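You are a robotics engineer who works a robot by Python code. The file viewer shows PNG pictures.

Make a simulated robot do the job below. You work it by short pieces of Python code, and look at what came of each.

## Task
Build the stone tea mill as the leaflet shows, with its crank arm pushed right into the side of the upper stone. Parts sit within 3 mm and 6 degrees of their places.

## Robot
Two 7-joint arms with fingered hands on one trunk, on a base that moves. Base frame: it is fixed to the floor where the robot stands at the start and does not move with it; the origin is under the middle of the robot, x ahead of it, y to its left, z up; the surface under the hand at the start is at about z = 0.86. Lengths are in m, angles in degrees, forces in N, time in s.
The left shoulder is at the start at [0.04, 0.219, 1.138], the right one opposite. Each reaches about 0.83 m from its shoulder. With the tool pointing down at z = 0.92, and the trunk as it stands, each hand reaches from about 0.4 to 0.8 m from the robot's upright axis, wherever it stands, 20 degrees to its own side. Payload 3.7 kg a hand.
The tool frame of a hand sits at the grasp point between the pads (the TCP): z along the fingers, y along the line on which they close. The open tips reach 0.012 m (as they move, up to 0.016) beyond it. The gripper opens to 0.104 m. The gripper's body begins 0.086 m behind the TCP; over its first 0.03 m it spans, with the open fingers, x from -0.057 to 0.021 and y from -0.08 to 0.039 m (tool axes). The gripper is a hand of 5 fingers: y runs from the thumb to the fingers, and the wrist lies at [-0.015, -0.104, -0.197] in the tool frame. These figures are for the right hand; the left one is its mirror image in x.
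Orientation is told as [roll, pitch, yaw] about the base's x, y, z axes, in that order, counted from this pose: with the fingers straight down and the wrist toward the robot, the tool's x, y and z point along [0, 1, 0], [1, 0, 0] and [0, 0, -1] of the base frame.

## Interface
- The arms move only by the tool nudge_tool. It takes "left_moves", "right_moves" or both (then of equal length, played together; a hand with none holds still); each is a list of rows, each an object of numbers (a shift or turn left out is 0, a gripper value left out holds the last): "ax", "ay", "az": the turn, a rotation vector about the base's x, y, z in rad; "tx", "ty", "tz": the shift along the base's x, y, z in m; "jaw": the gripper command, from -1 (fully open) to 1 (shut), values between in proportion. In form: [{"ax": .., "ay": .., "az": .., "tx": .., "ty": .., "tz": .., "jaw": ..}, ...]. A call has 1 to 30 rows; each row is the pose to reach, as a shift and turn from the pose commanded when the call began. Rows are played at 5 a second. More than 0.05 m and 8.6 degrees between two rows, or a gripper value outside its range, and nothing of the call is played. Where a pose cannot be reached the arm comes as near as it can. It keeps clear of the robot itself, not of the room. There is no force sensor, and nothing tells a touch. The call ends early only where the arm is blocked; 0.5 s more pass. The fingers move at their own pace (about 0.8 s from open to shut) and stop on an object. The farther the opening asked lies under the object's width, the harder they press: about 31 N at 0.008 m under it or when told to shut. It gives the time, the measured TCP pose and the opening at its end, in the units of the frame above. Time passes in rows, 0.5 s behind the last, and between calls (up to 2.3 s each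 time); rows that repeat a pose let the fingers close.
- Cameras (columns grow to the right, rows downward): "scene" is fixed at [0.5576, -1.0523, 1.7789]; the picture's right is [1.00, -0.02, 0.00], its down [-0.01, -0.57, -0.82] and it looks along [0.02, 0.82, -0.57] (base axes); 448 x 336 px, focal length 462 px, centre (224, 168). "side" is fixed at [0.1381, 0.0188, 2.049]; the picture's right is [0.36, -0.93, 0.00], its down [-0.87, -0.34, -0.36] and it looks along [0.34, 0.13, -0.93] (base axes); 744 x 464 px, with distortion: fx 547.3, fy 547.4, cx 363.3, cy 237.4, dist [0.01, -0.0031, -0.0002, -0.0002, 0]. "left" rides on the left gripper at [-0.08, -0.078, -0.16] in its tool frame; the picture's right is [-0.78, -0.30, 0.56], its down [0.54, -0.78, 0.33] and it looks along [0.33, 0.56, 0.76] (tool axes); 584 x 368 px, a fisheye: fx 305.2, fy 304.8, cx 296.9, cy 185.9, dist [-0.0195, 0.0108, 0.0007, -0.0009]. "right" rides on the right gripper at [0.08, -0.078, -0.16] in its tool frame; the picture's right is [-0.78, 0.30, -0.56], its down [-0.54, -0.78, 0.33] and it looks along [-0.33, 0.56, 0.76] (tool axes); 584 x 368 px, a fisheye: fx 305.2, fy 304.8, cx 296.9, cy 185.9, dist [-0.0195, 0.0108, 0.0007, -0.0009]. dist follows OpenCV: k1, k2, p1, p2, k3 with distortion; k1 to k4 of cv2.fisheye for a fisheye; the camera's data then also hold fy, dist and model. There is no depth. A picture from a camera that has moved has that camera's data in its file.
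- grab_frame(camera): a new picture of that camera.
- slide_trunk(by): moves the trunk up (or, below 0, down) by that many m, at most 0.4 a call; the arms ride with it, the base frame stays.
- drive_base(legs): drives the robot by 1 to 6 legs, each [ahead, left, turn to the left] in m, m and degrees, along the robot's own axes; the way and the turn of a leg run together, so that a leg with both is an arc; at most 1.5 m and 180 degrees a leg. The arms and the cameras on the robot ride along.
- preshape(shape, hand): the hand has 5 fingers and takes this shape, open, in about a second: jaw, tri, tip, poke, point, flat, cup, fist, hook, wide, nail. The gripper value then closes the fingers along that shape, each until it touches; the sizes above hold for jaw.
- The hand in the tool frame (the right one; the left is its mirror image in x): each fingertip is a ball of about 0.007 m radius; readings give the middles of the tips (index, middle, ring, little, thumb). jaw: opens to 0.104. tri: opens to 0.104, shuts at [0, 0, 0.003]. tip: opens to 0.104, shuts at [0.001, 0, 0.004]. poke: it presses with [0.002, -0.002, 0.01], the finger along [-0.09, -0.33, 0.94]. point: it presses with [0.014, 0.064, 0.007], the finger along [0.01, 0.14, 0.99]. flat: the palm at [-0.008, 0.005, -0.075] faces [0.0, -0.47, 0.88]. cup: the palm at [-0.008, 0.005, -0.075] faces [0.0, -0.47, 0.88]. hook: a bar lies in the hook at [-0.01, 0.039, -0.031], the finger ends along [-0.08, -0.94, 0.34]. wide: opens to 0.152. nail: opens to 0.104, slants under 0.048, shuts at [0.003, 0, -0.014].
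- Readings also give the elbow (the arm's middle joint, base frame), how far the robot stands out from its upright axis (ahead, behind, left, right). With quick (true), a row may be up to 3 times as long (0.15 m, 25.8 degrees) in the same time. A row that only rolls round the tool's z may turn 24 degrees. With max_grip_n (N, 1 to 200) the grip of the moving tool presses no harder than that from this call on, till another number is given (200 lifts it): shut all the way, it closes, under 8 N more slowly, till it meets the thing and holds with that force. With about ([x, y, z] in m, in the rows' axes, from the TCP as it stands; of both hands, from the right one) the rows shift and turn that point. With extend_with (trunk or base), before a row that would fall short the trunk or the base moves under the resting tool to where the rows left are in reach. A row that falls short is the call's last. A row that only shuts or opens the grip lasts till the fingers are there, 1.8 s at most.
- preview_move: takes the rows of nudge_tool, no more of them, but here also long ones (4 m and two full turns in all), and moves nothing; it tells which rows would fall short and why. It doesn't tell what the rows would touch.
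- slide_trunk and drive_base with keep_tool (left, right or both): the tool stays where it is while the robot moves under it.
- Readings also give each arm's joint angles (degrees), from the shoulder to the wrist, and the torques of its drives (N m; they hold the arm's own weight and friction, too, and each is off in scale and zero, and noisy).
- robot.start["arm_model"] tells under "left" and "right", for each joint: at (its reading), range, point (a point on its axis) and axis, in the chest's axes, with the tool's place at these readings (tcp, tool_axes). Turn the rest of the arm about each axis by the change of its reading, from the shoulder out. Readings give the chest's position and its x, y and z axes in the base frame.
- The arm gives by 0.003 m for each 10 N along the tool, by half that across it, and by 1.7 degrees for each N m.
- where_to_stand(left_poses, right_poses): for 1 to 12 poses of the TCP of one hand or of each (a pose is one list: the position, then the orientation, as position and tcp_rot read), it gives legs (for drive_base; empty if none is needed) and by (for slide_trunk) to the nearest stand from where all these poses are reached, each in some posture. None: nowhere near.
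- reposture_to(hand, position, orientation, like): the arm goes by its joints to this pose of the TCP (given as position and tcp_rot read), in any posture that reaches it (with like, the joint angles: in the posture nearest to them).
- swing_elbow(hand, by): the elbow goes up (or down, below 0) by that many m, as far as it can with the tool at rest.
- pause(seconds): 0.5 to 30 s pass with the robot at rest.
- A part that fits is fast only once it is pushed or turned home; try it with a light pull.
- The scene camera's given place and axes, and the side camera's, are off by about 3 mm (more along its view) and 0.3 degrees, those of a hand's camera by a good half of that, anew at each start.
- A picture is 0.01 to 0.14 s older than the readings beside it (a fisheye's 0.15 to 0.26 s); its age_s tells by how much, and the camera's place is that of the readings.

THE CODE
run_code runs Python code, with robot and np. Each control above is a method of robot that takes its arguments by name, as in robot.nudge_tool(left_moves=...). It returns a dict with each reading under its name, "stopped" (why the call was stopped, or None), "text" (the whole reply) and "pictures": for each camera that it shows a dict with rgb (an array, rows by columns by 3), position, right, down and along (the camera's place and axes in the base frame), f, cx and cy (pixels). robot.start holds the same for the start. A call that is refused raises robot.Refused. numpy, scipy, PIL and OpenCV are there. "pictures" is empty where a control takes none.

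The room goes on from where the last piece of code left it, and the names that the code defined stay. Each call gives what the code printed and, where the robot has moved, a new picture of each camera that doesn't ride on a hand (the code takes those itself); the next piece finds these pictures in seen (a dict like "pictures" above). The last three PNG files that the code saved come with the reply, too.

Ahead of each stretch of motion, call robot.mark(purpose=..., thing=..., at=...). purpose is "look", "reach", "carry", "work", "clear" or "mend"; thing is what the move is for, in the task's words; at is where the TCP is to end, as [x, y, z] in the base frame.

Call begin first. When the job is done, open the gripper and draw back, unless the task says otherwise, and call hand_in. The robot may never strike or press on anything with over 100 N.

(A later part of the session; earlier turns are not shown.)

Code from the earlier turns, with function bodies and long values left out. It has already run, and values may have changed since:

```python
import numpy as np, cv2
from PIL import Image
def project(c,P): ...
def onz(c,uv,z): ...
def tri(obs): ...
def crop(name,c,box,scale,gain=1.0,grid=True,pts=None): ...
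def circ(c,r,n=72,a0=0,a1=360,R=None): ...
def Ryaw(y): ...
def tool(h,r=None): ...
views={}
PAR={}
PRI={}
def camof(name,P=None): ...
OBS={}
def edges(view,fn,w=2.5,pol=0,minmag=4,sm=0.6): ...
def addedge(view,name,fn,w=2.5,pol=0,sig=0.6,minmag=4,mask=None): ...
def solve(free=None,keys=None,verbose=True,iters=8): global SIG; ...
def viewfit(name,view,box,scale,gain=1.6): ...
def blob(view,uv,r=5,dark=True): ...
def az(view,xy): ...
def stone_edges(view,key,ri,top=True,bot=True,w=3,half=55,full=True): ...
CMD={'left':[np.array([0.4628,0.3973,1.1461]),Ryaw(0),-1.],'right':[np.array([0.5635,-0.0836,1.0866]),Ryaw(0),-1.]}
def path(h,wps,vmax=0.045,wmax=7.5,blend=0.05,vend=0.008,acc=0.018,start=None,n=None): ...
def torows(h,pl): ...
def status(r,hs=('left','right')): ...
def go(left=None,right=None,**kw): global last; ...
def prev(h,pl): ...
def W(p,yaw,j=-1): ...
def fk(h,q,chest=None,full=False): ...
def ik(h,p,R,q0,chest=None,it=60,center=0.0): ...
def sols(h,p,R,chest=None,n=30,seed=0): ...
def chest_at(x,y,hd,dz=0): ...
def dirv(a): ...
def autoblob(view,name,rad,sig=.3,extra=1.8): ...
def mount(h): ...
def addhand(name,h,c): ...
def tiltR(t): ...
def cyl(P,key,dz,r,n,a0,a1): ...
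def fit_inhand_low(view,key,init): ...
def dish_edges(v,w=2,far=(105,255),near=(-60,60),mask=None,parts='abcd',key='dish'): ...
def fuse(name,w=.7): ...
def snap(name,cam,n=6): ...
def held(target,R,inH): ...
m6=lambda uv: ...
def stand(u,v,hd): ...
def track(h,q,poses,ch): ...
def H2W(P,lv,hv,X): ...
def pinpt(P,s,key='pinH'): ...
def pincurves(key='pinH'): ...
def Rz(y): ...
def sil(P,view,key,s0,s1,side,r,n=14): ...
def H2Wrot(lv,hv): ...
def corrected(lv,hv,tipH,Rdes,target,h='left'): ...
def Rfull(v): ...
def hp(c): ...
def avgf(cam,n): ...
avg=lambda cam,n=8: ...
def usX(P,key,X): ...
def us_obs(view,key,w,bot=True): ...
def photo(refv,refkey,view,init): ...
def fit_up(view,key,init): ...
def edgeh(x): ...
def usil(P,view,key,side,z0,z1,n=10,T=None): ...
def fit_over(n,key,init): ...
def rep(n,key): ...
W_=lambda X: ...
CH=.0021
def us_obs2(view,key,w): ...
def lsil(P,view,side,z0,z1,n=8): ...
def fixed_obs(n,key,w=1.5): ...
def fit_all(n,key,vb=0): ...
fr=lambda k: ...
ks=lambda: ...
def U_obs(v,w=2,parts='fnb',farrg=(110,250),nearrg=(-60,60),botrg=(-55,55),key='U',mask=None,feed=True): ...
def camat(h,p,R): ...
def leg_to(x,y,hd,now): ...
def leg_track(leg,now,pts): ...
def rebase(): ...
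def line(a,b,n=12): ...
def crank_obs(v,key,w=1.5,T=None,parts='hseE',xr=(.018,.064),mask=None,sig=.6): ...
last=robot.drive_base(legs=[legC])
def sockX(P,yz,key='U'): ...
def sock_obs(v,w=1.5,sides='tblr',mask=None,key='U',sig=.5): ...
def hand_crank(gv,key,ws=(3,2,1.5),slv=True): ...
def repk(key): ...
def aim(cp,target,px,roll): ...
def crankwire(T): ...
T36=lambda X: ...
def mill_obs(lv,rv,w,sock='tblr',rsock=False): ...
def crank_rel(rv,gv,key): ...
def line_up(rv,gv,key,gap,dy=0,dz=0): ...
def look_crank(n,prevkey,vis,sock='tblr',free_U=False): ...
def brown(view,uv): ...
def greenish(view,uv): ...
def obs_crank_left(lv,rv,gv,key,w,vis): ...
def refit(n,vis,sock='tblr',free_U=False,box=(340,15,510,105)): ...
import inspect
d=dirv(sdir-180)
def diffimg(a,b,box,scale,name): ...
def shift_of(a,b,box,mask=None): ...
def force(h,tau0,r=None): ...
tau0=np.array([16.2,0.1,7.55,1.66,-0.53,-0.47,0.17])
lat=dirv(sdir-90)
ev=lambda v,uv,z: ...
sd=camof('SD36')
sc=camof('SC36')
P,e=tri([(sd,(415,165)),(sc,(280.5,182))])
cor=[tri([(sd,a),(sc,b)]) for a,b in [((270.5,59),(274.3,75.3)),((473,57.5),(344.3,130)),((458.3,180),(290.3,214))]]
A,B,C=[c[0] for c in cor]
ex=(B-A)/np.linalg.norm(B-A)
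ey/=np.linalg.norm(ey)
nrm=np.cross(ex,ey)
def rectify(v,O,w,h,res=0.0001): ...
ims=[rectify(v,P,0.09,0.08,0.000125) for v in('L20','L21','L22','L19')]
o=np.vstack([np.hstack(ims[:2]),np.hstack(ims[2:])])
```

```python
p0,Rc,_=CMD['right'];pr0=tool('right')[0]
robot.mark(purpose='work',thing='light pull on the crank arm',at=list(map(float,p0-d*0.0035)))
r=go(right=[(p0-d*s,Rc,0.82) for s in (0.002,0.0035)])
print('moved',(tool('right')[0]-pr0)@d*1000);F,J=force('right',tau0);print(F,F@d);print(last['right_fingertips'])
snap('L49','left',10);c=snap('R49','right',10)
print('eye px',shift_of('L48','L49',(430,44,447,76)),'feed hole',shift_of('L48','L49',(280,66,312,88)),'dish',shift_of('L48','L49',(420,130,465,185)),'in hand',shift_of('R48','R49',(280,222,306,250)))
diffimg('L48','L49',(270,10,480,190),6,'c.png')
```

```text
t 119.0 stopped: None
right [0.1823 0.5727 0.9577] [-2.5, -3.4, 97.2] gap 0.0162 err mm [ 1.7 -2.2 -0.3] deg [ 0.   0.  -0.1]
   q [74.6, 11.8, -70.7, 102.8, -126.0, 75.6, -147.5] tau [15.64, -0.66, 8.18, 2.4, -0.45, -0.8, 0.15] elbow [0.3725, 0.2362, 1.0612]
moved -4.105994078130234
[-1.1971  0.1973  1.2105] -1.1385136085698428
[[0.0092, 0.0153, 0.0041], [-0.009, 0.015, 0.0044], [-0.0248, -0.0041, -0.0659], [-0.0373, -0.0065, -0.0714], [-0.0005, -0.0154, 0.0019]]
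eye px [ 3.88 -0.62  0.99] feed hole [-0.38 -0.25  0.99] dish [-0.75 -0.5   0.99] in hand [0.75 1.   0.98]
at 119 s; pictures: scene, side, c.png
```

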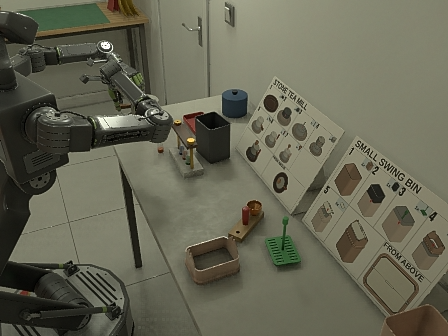

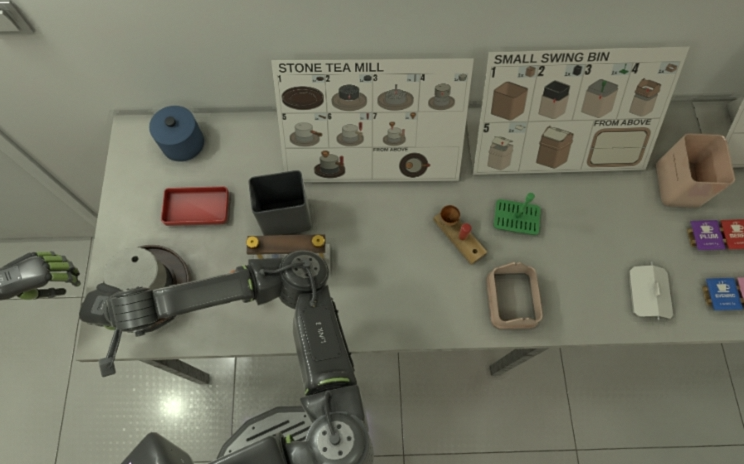

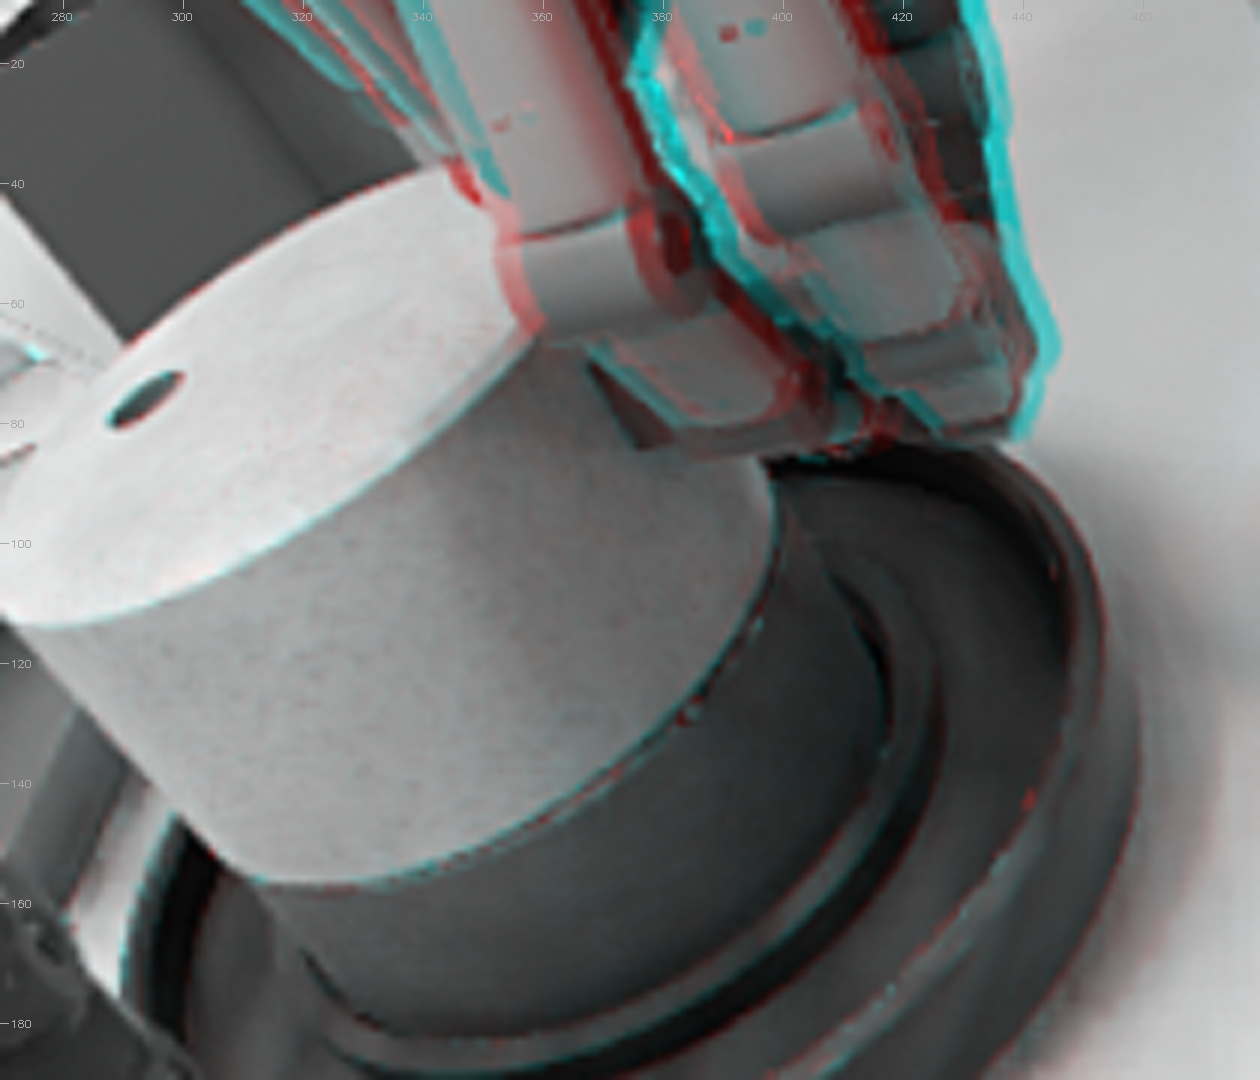

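```python
p0,Rc,_=CMD['right'];pr0=tool('right')[0]
robot.mark(purpose='work',thing='push the crank arm right into the upper stone',at=list(map(float,p0+d*0.008)))
r=go(right=[(p0+d*s,Rc,0.82) for s in (0.003,0.006,0.008)])
F,J=force('right',tau0);print('moved',(tool('right')[0]-pr0)@d*1000,F@d)
snap('L50','left',6)
print('vs L45: eye px',shift_of('L45','L50',(430,44,447,76)),'feed hole',shift_of('L45','L50',(280,66,312,88)),'dish',shift_of('L45','L50',(420,130,465,185)))
diffimg('L45','L50',(270,10,480,190),6,'c.png')
```

```text
t 120.1 stopped: None
right [0.1878 0.5739 0.9572] [-2.5, -3.5, 97.4] gap 0.0157 err mm [-0.6 -2.5 -0.8] deg [0.1 0.1 0.1]
   q [74.6, 12.4, -70.5, 102.1, -125.2, 74.8, -148.7] tau [16.37, 1.66, 8.31, 0.44, -1.07, -0.25, -0.05] elbow [0.3732, 0.2313, 1.0622]
moved 5.6275806998375 2.9789384684307265
vs L45: eye px [-1.62  0.38  0.97] feed hole [-0.38 -0.12  0.99] dish [-0.12  0.    1.  ]
at 120 s; pictures: scene, side, c.png
```

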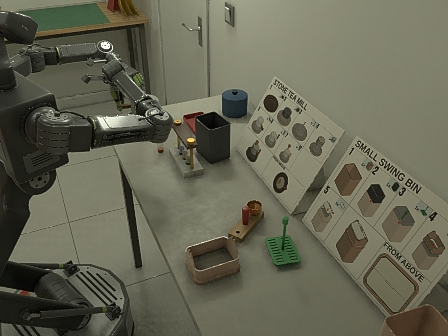

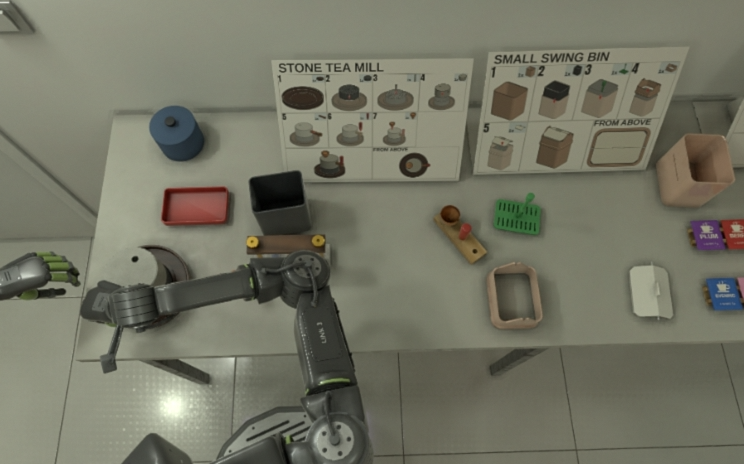

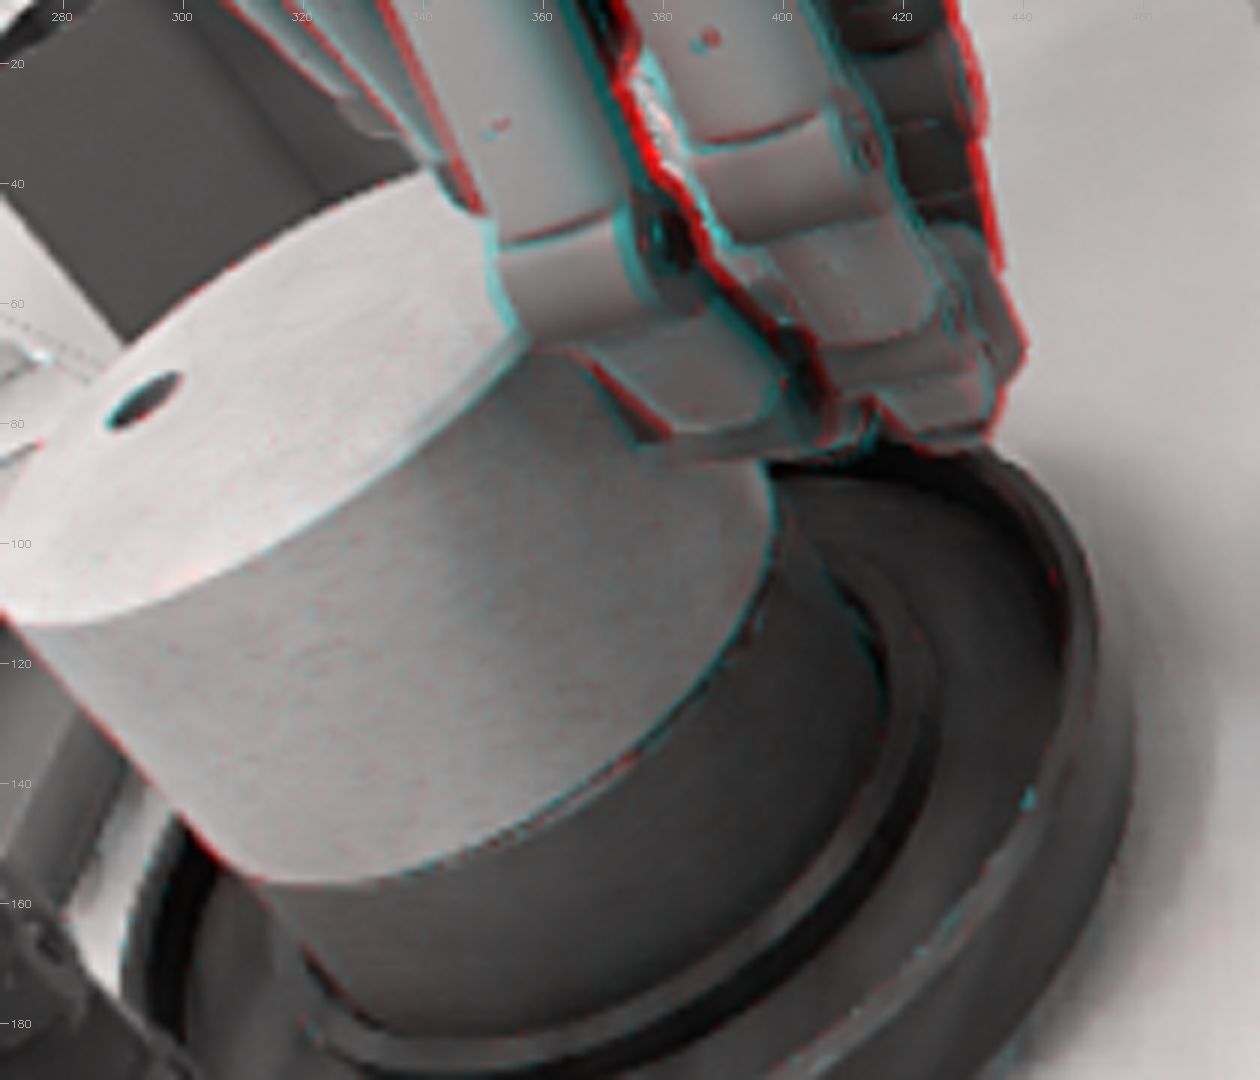

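```python
p0,Rc,_=CMD['right']
robot.mark(purpose='clear',thing='crank arm',at=list(map(float,p0+[0,0,0.06])))
pl=[(p0+d*0.002,Rc,0.82),(p0+d*0.002,Rc,0.25),(p0+[0,0,0.008],Rc,0.25),(p0+[0,0,0.03],Rc,0.25),(p0+[0,0,0.052],Rc,0.25),(p0+[0,0,0.06],Rc,0.25)]
r=go(right=pl)
snap('L51','left',10);c=snap('R51','right',10);addhand('G51','right',c);snap('SD51','side',6)
crop('a.png',views['L51']['c'],(260,10,480,190),6,1.8)
crop('b.png',views['R51']['c'],(120,150,400,368),5,2.0)
```

```text
t 122.6 stopped: None
right [0.1893 0.5734 1.0188] [-2.5, -3.5, 97.2] gap 0.0389 err mm [ 0.9 -3.   0.8] deg [ 0.1  0.1 -0.1]
   q [81.4, 11.0, -66.7, 100.6, -118.8, 79.4, -149.0] tau [16.04, -0.64, 7.23, 1.33, -0.38, -0.75, 0.13] elbow [0.373, 0.2399, 1.1002]
at 123 s; pictures: scene, side, a.png, b.png
```

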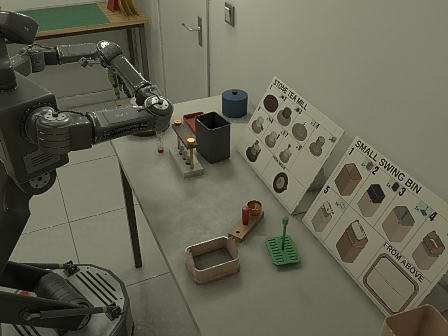

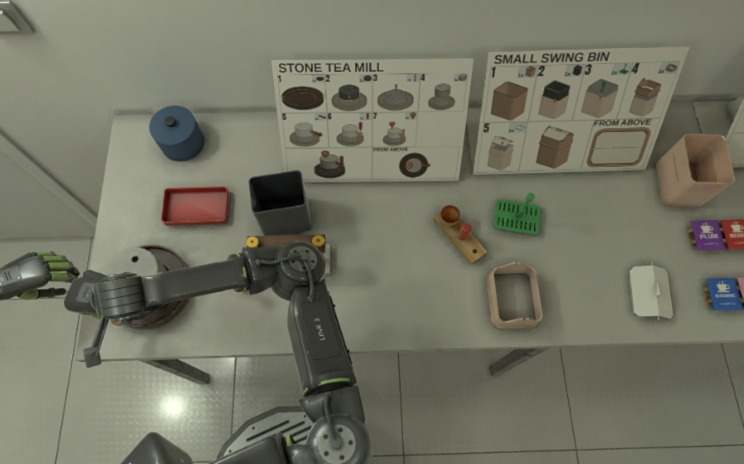

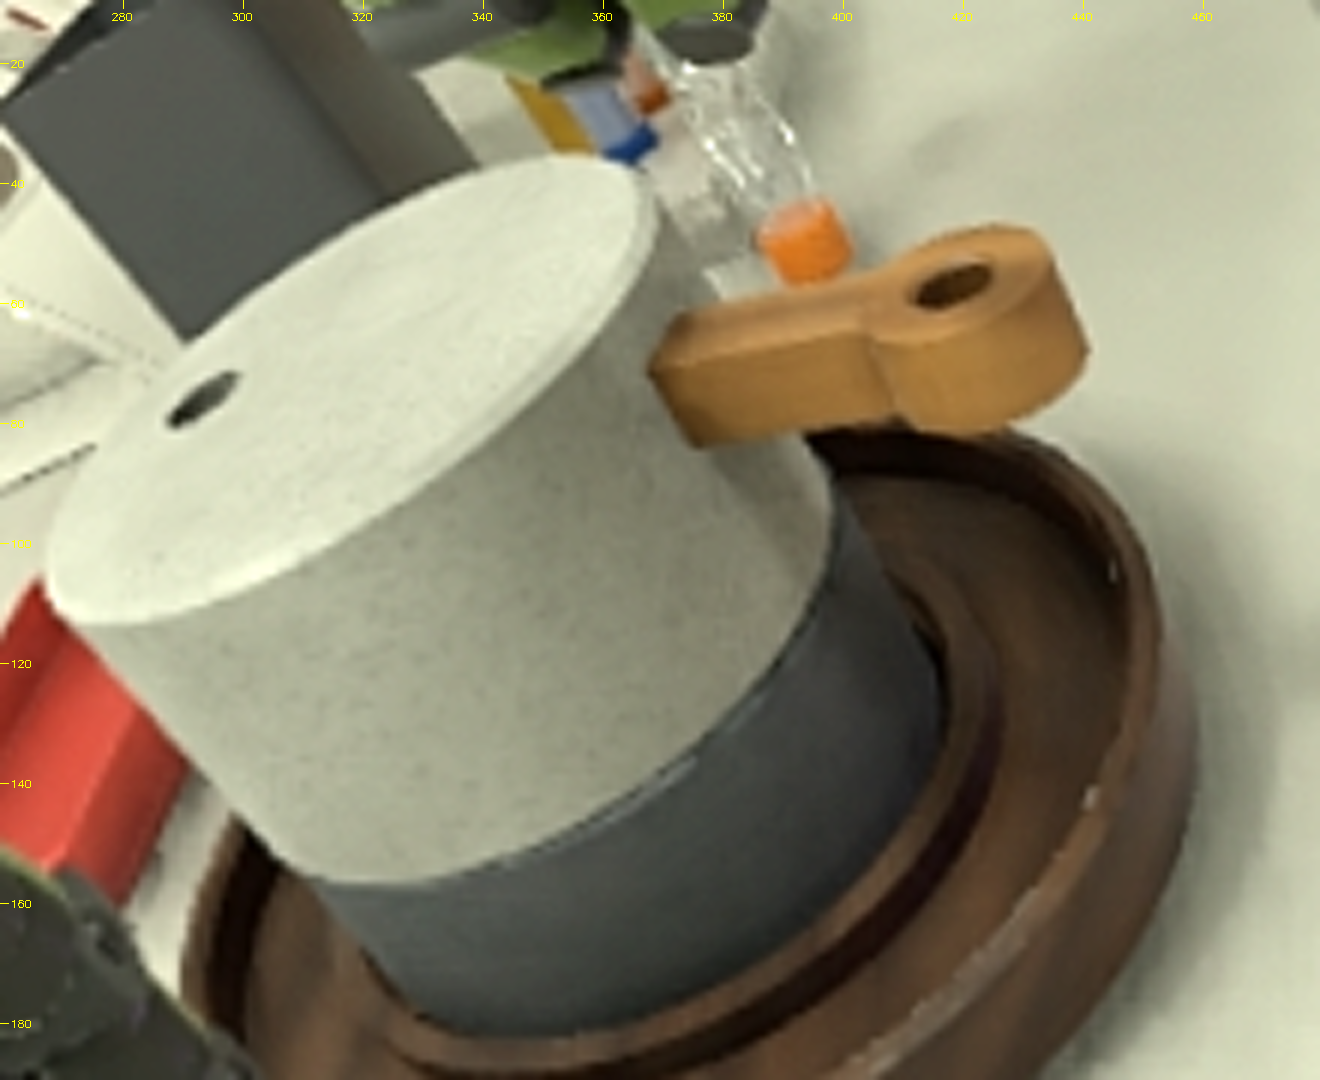

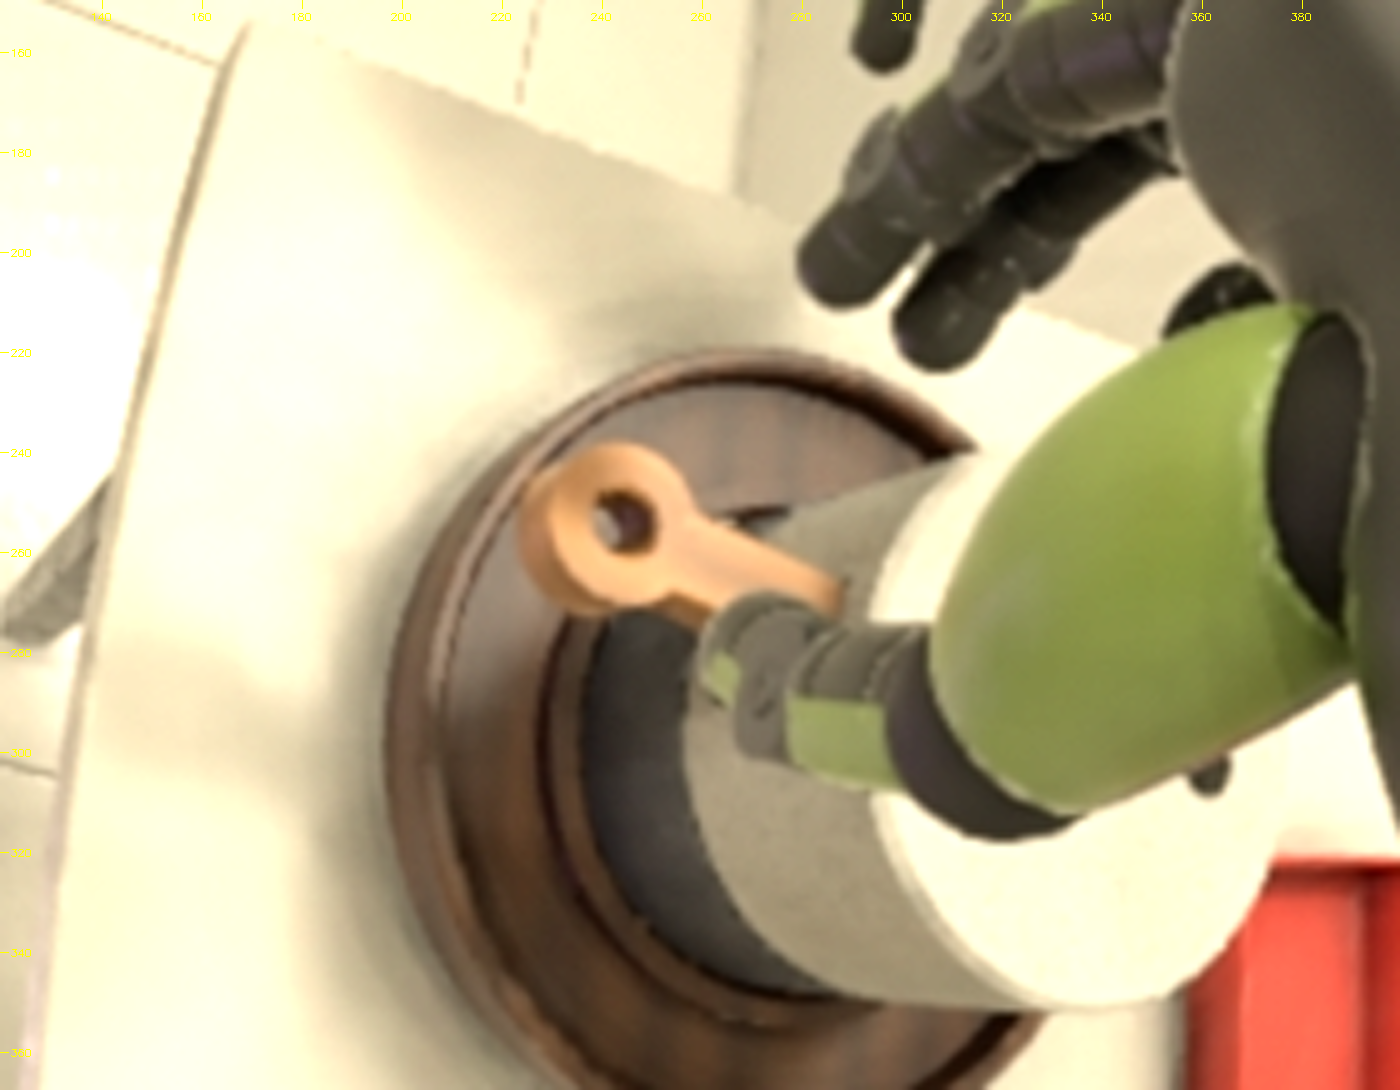

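```python
PAR['U'][:]=[0.279,0.5921,0.972,0,0,np.radians(11.3)];PRI['U']=(PAR['U'].copy(),[.005,.005,.0006,.002,.002,.1])
PAR['KW']=np.r_[PAR['U'][:2]-0.095*d[:2],0.954,PAR['k38'][3:]*0]
PAR['KW'][5]=np.radians(10.9);PRI['KW']=(PAR['KW'].copy(),[.005,.005,.002,.03,.03,.05])
PAR['LS']=np.array([0.278,0.5918,0.9124,0,0,0]);PRI['LS']=(PAR['LS'].copy(),[.005,.005,.0001,.0001,.0001,.0001])
def crankW_obs(v,w,parts='hEoblt',mask=None):
    a=az(v,PAR['KW'])-np.degrees(PAR['KW'][5]);KD=PAR['KD']
    wrap=lambda x:(x+180)%360-180
    nb=lambda ang:[x for x in ang if abs(wrap(x))>42]
    ring=lambda P,z,r,ang:usX(P,'KW',np.array([[r*np.cos(np.radians(t)),r*np.sin(np.radians(t)),z] for t in ang]))
    if 'h' in parts: addedge(v,'KW_hole',lambda P:ring(P,KD[2],KD[4],np.arange(0,360,18)),w,minmag=4,sig=.5,mask=mask)
    if 'E' in parts: 
        an=nb(np.arange(a+115,a+246,8));addedge(v,'KW_far',lambda P:ring(P,KD[2],KD[3],an),w,minmag=3,sig=.5,mask=mask)
    if 'o' in parts: 
        an2=nb(np.arange(a-70,a+71,8));addedge(v,'KW_bot',lambda P:ring(P,-KD[2],KD[3],an2),w,minmag=3,sig=.5,mask=mask)
    s=1 if np.sin(np.radians(a))>0 else -1
    if 'b' in parts: addedge(v,'KW_barb',lambda P:usX(P,'KW',line([.016,s*KD[1],-KD[2]],[.036,s*KD[1],-KD[2]])),w,minmag=3,sig=.5,mask=mask)
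    if 't' in parts: addedge(v,'KW_bart',lambda P:usX(P,'KW',line([.016,-s*KD[1],KD[2]],[.036,-s*KD[1],KD[2]])),w,minmag=3,sig=.5,mask=mask)
def millW_obs(lv,rv,w):
    if lv:
        mill_obs(lv,None,w,'')
        a=az(lv,PAR['dish'])
        for sd in(1,-1): addedge(lv,'LS_sil%d'%sd,lambda P,sd=sd:usil(P,lv,'LS',sd,-.006,-.028),w,minmag=2,sig=.6)
        addedge(lv,'dish_rimfar',lambda P:circ([*P['dish'],P['dg'][2]+.002],P['dg'][3]-.0007,20,a+75,a+125),w,minmag=4,sig=1.)
        for nm in('U_sil1','U_sil-1'):
            if (lv,nm) in OBS and OBS[(lv,nm)][2][:,0].mean()>340: OBS.pop((lv,nm))
    if rv:
        b=az(rv,PAR['U'])-np.degrees(PAR['U'][5]);b2=az(rv,PAR['dish']);m=lambda uv:(uv[:,1]>305)
        addedge(rv,'U_bot',lambda P:usX(P,'U',circ([0,0,-P['ub'][0]],.055,30,b-20,b+75)),w,minmag=3,pol=-1,sig=.6,mask=lambda uv:uv[:,1]>296)
        addedge(rv,'U_topo',lambda P:usX(P,'U',circ([0,0,-CH/2],.055-CH/3,24,b+100,b+165)),w,minmag=3,sig=.8,mask=lambda uv:(uv[:,1]>312)&(uv[:,0]<380))
        addedge(rv,'dish_ringin',lambda P:circ([*P['dish'],P['dg'][2]],P['dg2'][0],24,b2-20,b2+60),w,pol=1,minmag=2,mask=lambda uv:uv[:,1]>280)
        addedge(rv,'dish_bot',lambda P:circ([*P['dish'],P['dzb'][0]],P['dg'][3],24,b2-45,b2+45),w,pol=1,sig=1.)
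        for sd in(1,-1): addedge(rv,'U_sil%d'%sd,lambda P,sd=sd:usil(P,rv,'U',sd,-.006,-.05),w,minmag=3,sig=.6)
for w in(3,2,1.5):
    millW_obs('L51','R51',w);crankW_obs('L51',w);crankW_obs('R51',w,'hEot')
    solve(lambda k:k in('U','KW','LS','dish','v_L51','v_R51'),[k for k in OBS if k[0] in('L51','R51')],w==1.5)
def repW():
    for k in('U','KW','LS','dish'): print(k,PAR[k],np.round(SIG.get(k,0)*1000,2))
    u=PAR['KW'][:3]-PAR['U'][:3];print('eye from axis',np.hypot(*u[:2]),'dir',np.degrees(np.arctan2(-u[1],-u[0])),'dz',u[2],'U yaw',np.degrees(PAR['U'][5]),'KW',np.degrees(PAR['KW'][3:]))
repW();print(PAR['v_L51'],PAR['v_R51'])
viewfit('a.png','L51',(260,10,480,190),6,1.8);viewfit('b.png','R51',(180,200,400,368),6,1.5)
```

```text
  res ('L51', 'dish_bot') 18 0.72
  res ('L51', 'dish_rimfar') 14 1.22
  res ('R51', 'dish_bot') 11 1.39
  res ('R51', 'KW_far') 8 0.55
U [ 0.2815  0.5916  0.9724 -0.0002  0.0004  0.1852] [ 0.53  0.51  0.3   1.83  1.68 19.15]
KW [ 0.1871  0.5742  0.9525 -0.023  -0.0362  0.1962] [ 0.48  0.5   0.28 10.06  4.99  5.39]
LS [ 0.28    0.5915  0.9124 -0.      0.      0.    ] [0.76 0.67 0.1  0.1  0.1  0.1 ]
dish [0.2792 0.5907] [0.57 0.55]
eye from axis 0.09604349701499018 dir 10.47377897807404 dz -0.019857630287921757 U yaw 10.61277277926653 KW [-1.3162 -2.0747 11.2419]
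[-0.      0.0002  0.0005  0.0005 -0.0002  0.    ] [ 0.0002 -0.0004  0.0005 -0.0001 -0.0001  0.0008]
at 123 s; pictures: a.png, b.png
```

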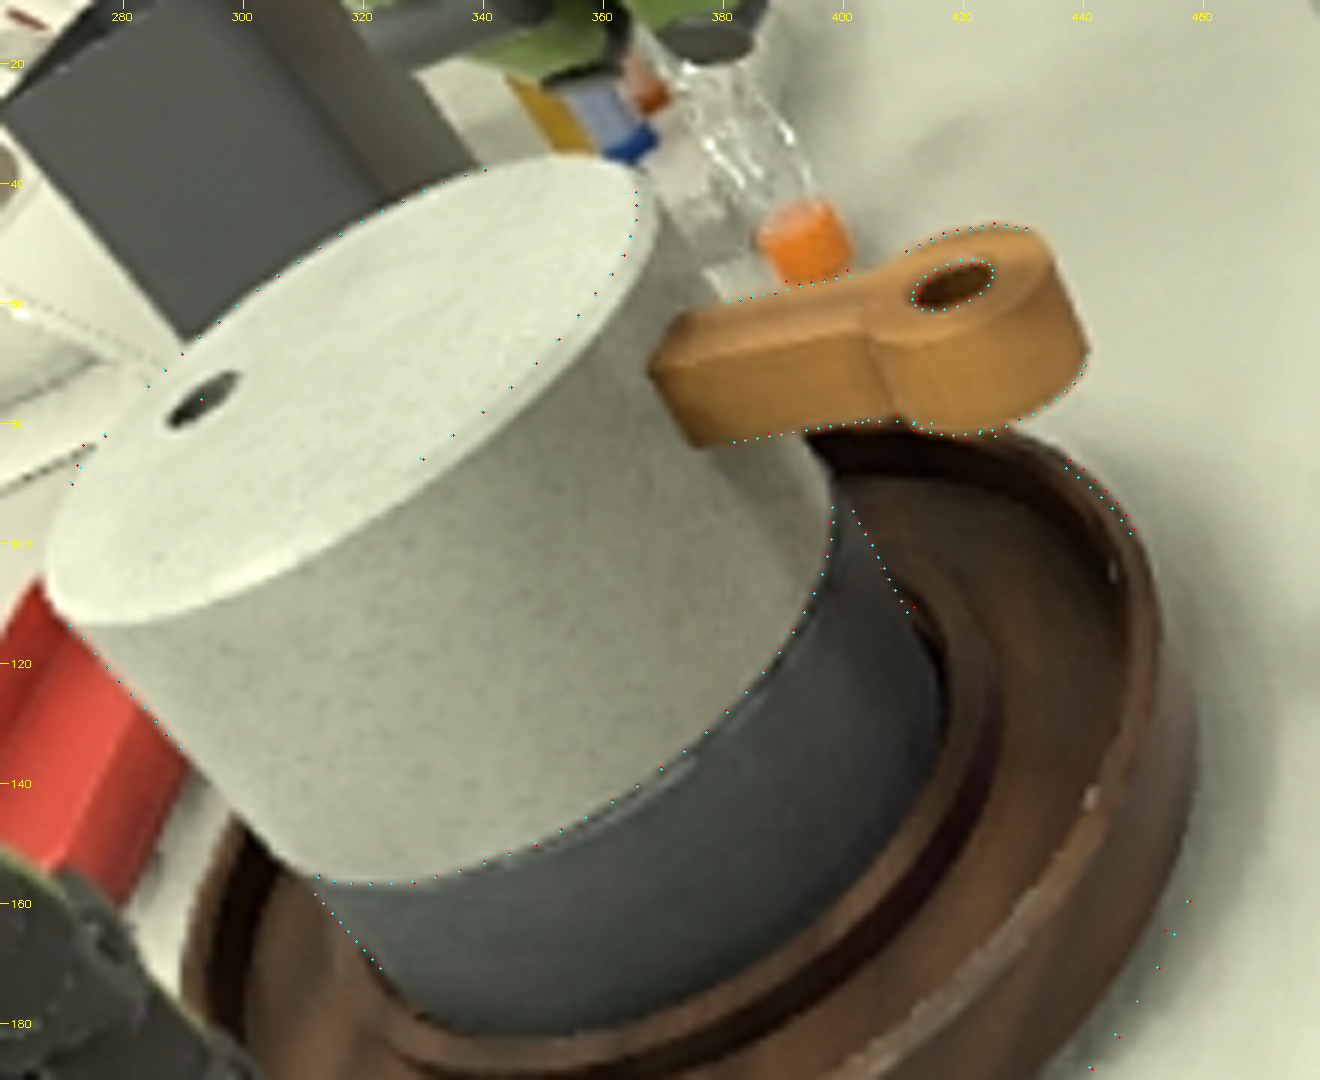

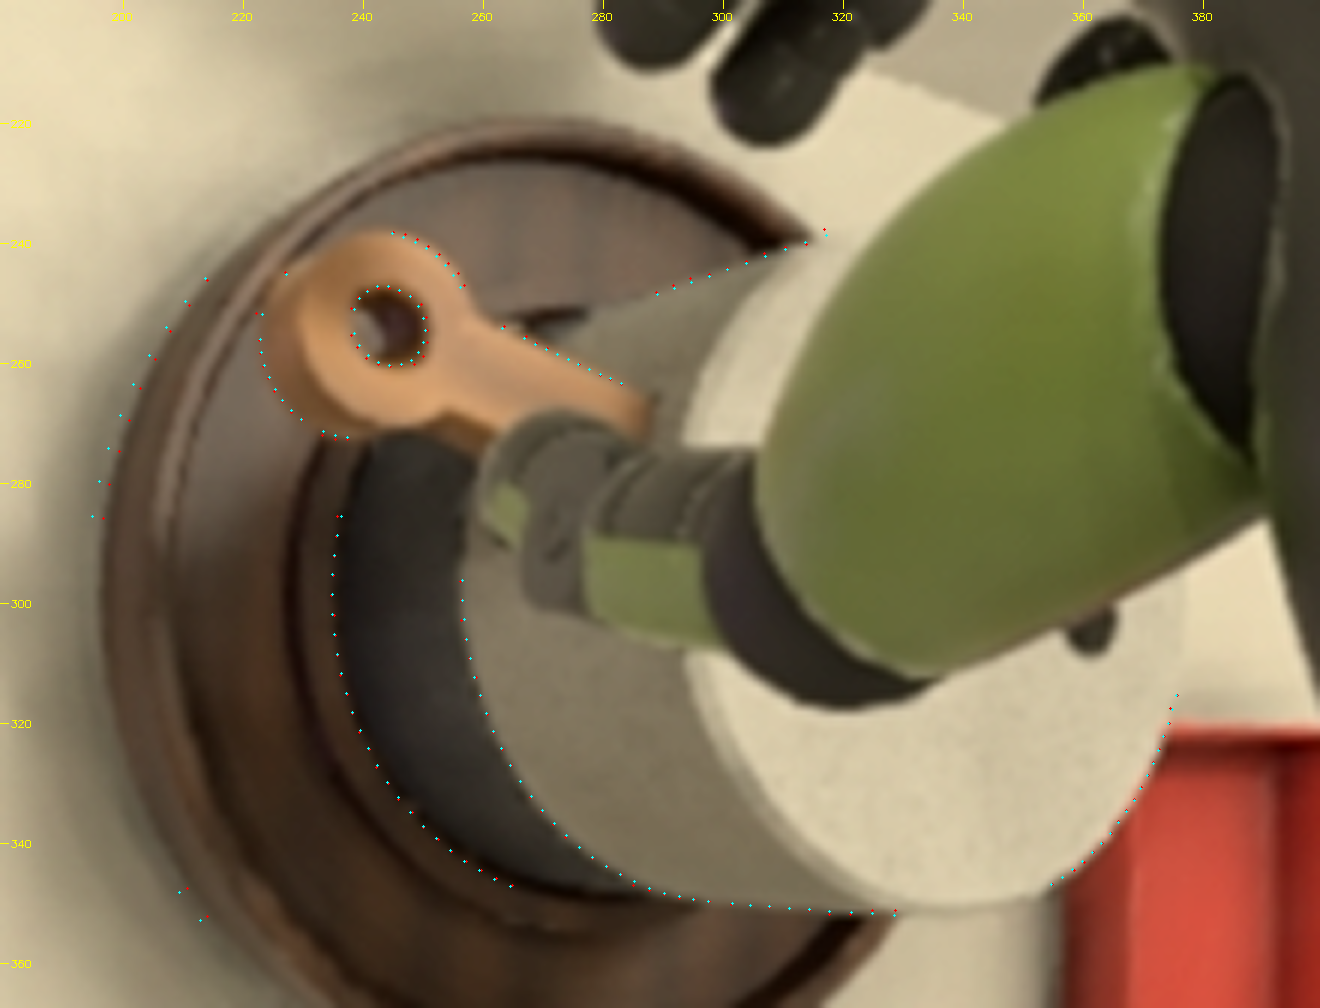

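```python
def edgeshift(va,vb,fn,name,pol=0,minmag=2,mask=None,w=3):
    ca=camof(va);sv=PAR['v_'+vb].copy();c_old=views[vb]['c'];c2=dict(views[va]['c']);c2['rgb']=c_old['rgb'];views[vb]['c']=c2;PAR['v_'+vb]=PAR['v_'+va].copy()
    ua,n,oa=edges(va,fn,w,pol,minmag);ub,_,ob=edges(vb,fn,w,pol,minmag)
    views[vb]['c']=c_old;PAR['v_'+vb]=sv
    ok=oa&ob
    if mask is not None: ok&=mask(ua)
    X=fn(PAR);s=((ub-ua)*n).sum(1);jd=((project(ca,X+d*.001)-project(ca,X))*n).sum(1);jl=((project(ca,X+lat*.001)-project(ca,X))*n).sum(1)
    return s[ok],jd[ok],jl[ok],ua[ok],n[ok]
a=az('L37',PAR['U']);U0=np.array([0.2781,0.5919]);D0=np.array([.278,.592])
sets={'Ubot':(lambda P:circ([*U0,.915],.055,60,a-75,a+75),-1),'Ufar':(lambda P:circ([*U0,.972],.053,60,a+100,a+270),0),
'ringin':(lambda P:circ([*D0,.88],.058,60,a-70,a+70),1),'ringout':(lambda P:circ([*D0,.88],.0635,60,a-70,a+70),-1),'rim_in':(lambda P:circ([*D0,.883],.0895,90,a-130,a+130),0),'rim_out':(lambda P:circ([*D0,.883],.0948,90,a-130,a+130),0)}
for nm,(fn,pol) in sets.items():
    s,jd,jl,ua,n=edgeshift('L37','L51',fn,nm,pol);A=np.c_[jd,jl];w=np.ones(len(s))
    for it in range(10):
        x=np.linalg.lstsq(A*w[:,None],s*w,rcond=None)[0];w=1/np.sqrt(1+((s-A@x)/.15)**2)
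    print(nm,len(s),'along,lat mm',np.round(x,2),'res',np.round(np.median(abs(s-A@x)),2))
for sd in(1,-1):
    s,jd,jl,ua,n=edgeshift('L37','L51',lambda P:usil(P,'L37','LS',sd,-.006,-.028),'x');print('LS sil',sd,np.round(np.median(s/jd),2),np.round(jd.mean(),2),np.round(jl.mean(),2))
print('feed',shift_of('L37','L51',(280,66,312,88)),'bin',shift_of('L37','L51',(250,15,290,50)),'tray',shift_of('L37','L51',(240,100,280,150)),'tbl edge',shift_of('L37','L51',(490,90,540,140)),'dishR',shift_of('L37','L51',(420,130,465,185)),'dishL',shift_of('L37','L51',(290,150,312,185)))
diffimg('L37','L51',(230,0,510,230),5,'c.png')
```

```text
Ubot 48 along,lat mm [ 3.3  -0.39] res 0.19
Ufar 52 along,lat mm [ 3.1  -0.12] res 0.13
ringin 60 along,lat mm [ 0.84 -0.08] res 0.13
ringout 55 along,lat mm [ 0.85 -0.05] res 0.12
rim_in 65 along,lat mm [ 0.63 -0.13] res 0.2
rim_out 69 along,lat mm [ 0.71 -0.02] res 0.23
LS sil 1 1.69 -0.84 -0.53
LS sil -1 1.66 -0.55 -0.83
feed [-1.75  0.12  0.96] bin [0. 0. 1.] tray [-0.75  0.88  0.98] tbl edge [2.12 7.12 0.91] dishR [-0.75 -0.12  0.99] dishL [-0.62  0.88  0.98]
at 123 s; pictures: c.png
```

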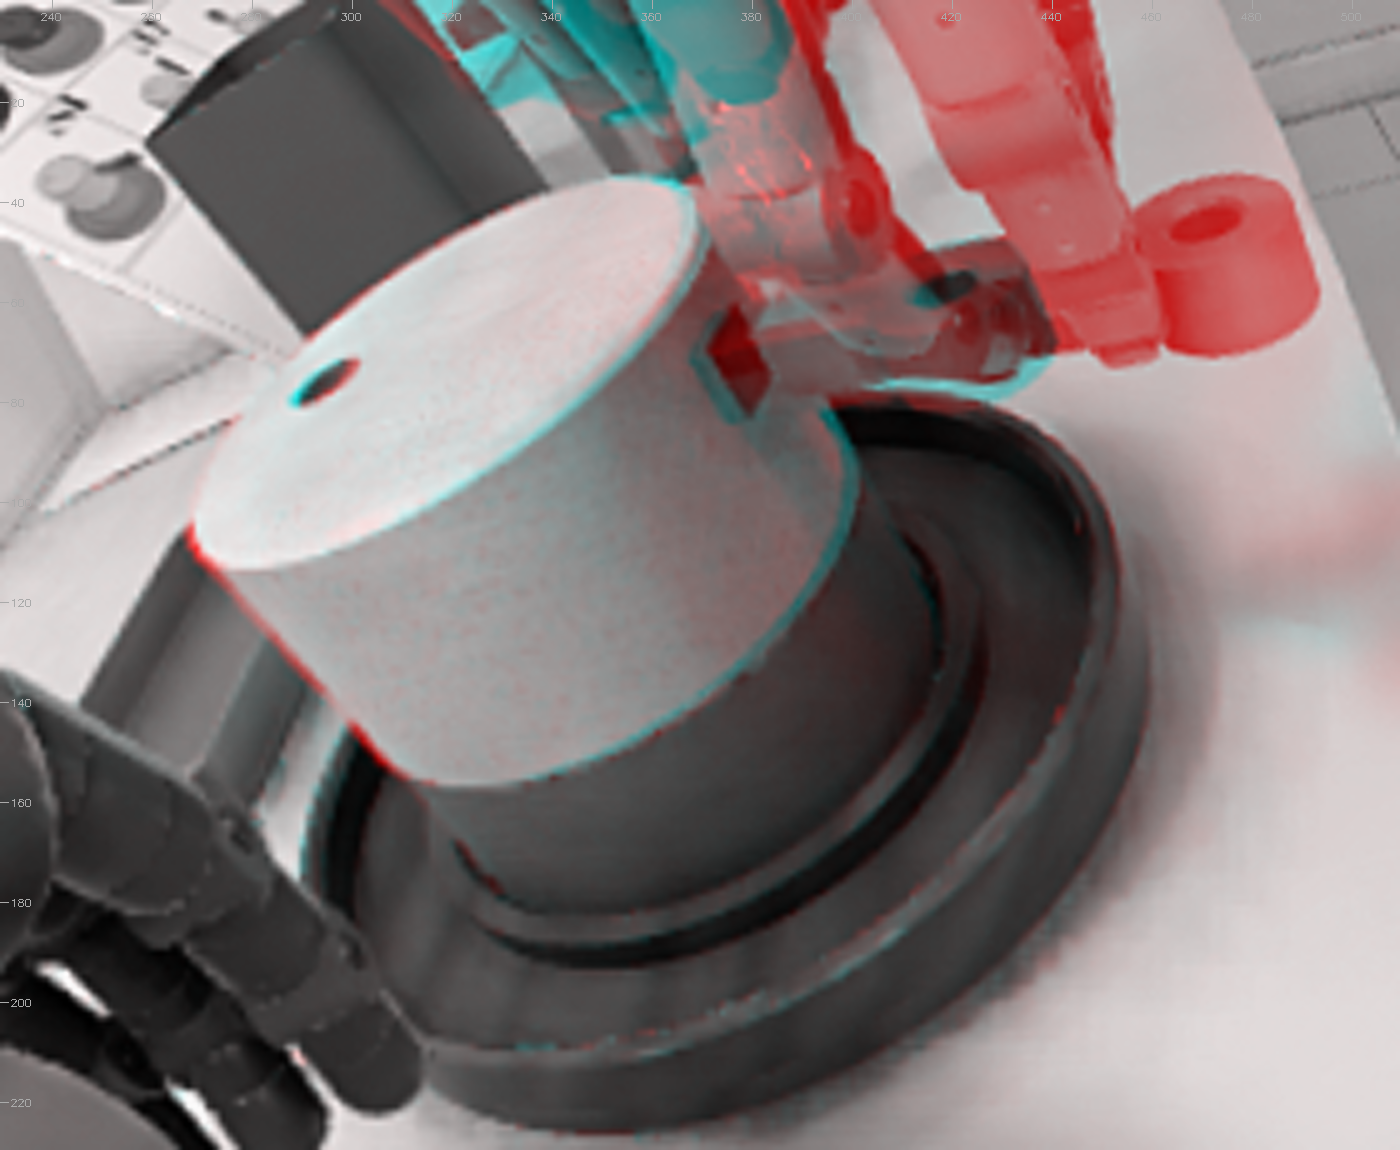

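```python
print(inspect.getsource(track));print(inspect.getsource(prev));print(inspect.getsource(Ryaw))
sdv=camof('SD51')
for nm,uv,z in[('tray',(163,190),.88),('tray',(228,188),.88),('tray',(163,222),.88),('tray',(228,222),.88),('bin',(250,178),1.008),('bin',(302,171),1.008),('bin',(253,212),1.008),('bin',(306,205),1.008),('timerL',(251,241),1.0),('timerR',(319,241),1.0)]: print(nm,onz(sdv,uv,z))
Uc=PAR['U'][:3].copy();pp=Uc+d*(0.055+0.013+0.007);pp[2]=0.966
pl=path('right',[(np.r_[pp[:2]+d[:2]*0.004,1.022],Ryaw(85),1.0),(pp,Ryaw(85),1.0)],blend=0.04)
print(len(pl));track('right',pl)
```

```text
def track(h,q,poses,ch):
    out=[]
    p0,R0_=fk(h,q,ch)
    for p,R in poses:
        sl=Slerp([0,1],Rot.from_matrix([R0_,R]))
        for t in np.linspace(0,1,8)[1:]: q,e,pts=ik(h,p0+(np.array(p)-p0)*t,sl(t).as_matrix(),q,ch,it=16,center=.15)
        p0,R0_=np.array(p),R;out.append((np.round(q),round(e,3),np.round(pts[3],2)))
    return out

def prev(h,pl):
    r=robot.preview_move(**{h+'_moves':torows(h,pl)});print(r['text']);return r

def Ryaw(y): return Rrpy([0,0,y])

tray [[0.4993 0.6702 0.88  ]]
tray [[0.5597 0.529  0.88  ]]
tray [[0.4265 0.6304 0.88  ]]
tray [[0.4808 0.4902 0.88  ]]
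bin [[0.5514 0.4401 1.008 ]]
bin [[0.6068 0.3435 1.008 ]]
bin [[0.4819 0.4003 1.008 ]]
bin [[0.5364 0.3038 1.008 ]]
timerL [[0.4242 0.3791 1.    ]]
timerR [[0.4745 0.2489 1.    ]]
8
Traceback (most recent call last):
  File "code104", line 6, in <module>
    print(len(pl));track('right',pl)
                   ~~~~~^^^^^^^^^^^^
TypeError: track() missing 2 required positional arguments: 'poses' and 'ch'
at 123 s; pictures: none, as the robot has not moved
```

```python
chest=lambda:(np.array(last['chest position']),np.array(last['chest axes']).T)
q0=np.array(last['right_joint angles'])
for o in track('right',q0,[(p,R) for p,R,j in pl],chest()): print(o)
pr=prev('right',pl)
print(last['right_joint angles'])
print(views['R30']['rd']['right_position'],views['R30']['rd']['right_tcp_rot'],views['R30']['rd']['right_elbow'],views['R30']['rd']['right_joint angles'])
for k in('R34','R35','R36'):
    if k in views: print(k,views[k]['rd']['right_position'],views[k]['rd']['right_tcp_rot'],views[k]['rd']['right_elbow'],views[k]['rd']['right_joint angles'])
```

```text
(array([ 104.,   15.,  -94.,   98., -102.,   56., -142.]), np.float64(0.0), array([0.38, 0.22, 1.21]))
(array([ 105.,   17.,  -95.,   94.,  -98.,   54., -146.]), np.float64(0.0), array([0.39, 0.21, 1.22]))
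(array([ 103.,   18.,  -94.,   88.,  -96.,   56., -151.]), np.float64(0.0), array([0.39, 0.21, 1.21]))
(array([ 102.,   19.,  -93.,   82.,  -94.,   57., -156.]), np.float64(0.0), array([0.39, 0.21, 1.2 ]))
(array([ 100.,   18.,  -91.,   76.,  -93.,   58., -160.]), np.float64(0.0), array([0.39, 0.21, 1.19]))
(array([  98.,   18.,  -92.,   74.,  -94.,   57., -161.]), np.float64(0.0), array([0.4 , 0.21, 1.18]))
(array([  96.,   19.,  -94.,   75.,  -96.,   54., -160.]), np.float64(0.0), array([0.4 , 0.21, 1.17]))
(array([  96.,   19.,  -95.,   75.,  -96.,   53., -160.]), np.float64(0.0), array([0.4 , 0.21, 1.17]))
every row is in reach
right fingertips at the last pose, as now bent (base frame): [[0.351, 0.631, 0.963], [0.368, 0.63, 0.963], [0.381, 0.594, 1.023], [0.392, 0.591, 1.029], [0.354, 0.576, 0.964]]
[81.4, 11.0, -66.7, 100.6, -118.8, 79.4, -149.0]
[0.8104, -0.2476, 1.0216] [0.2, 0.1, 51.8] [0.6425, -0.5787, 1.0959] [74.9, 51.4, -50.9, 86.5, -112.5, 80.5, -164.4]
R34 [0.5792, -0.1601, 1.0733] [-0.1, 0.1, 61.8] [0.6445, -0.4906, 1.1201] [83.7, 35.7, -54.9, 114.2, -112.0, 97.4, -133.2]
R35 [0.3363, 0.4416, 1.0738] [0.0, 0.1, 66.9] [0.4325, 0.117, 1.1214] [83.8, 35.7, -54.9, 114.1, -111.9, 97.4, -133.3]
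R36 [0.1508, 0.5704, 0.9606] [-0.4, -2.1, 101.9] [0.3638, 0.2443, 1.0636] [75.1, 9.4, -70.9, 102.4, -121.9, 75.0, -149.4]
at 123 s; pictures: scene, side
```

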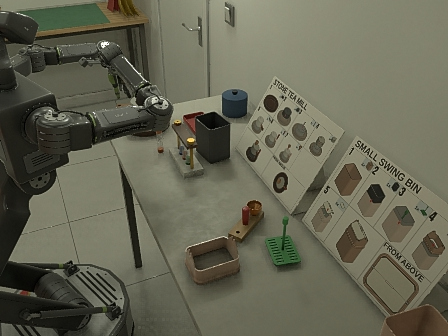

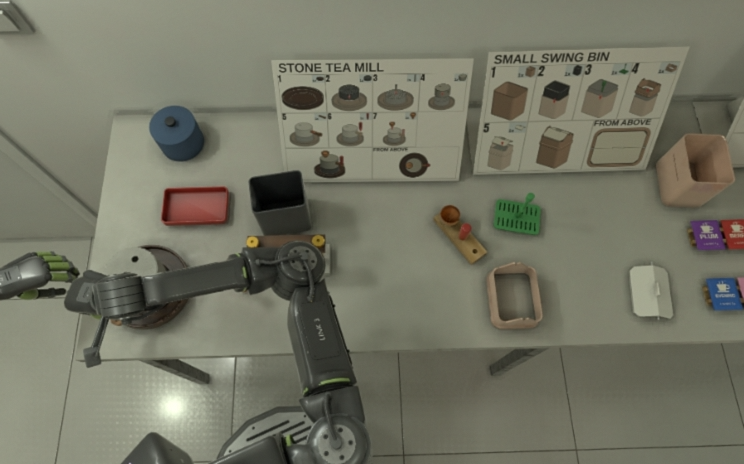

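```python
Rn=Ryaw(79)
pl=path('right',[(np.r_[pp[:2]+d[:2]*0.005,1.018],Rn,1.0),(pp,Rn,1.0)],blend=0.035)
robot.mark(purpose='mend',thing='upper stone, back to the middle of its pin',at=list(map(float,pp)))
r=go(right=pl)
tau1=np.array(last['right_joint torques'])
snap('L52','left',10);c=snap('R52','right',10)
ft=np.array(last['right_fingertips']);p,R=tool('right');T=p+ft@R.T
print(T[[0,1,4]],np.hypot(*(T[[0,1,4],:2]-Uc[:2]).T)-.055)
crop('a.png',views['L52']['c'],(200,0,480,190),5,1.8)
crop('b.png',views['R52']['c'],(120,120,400,368),5,1.6)
```

```text
t 124.7 stopped: None
right [0.3559 0.6041 0.9669] [0.0, -0.2, 78.8] gap 0.0 err mm [ 0.7 -1.7  0.9] deg [ 0.2 -0.  -0.2]
   q [77.8, 16.0, -65.5, 78.2, -121.0, 73.2, -157.0] tau [18.76, -0.44, 7.37, 2.73, -0.24, -0.58, 0.25] elbow [0.3887, 0.2161, 1.0826]
[[0.348  0.6084 0.9623]
 [0.3634 0.6063 0.9631]
 [0.3549 0.6018 0.9648]] [0.0136 0.0281 0.0191]
at 125 s; pictures: scene, side, a.png, b.png
```

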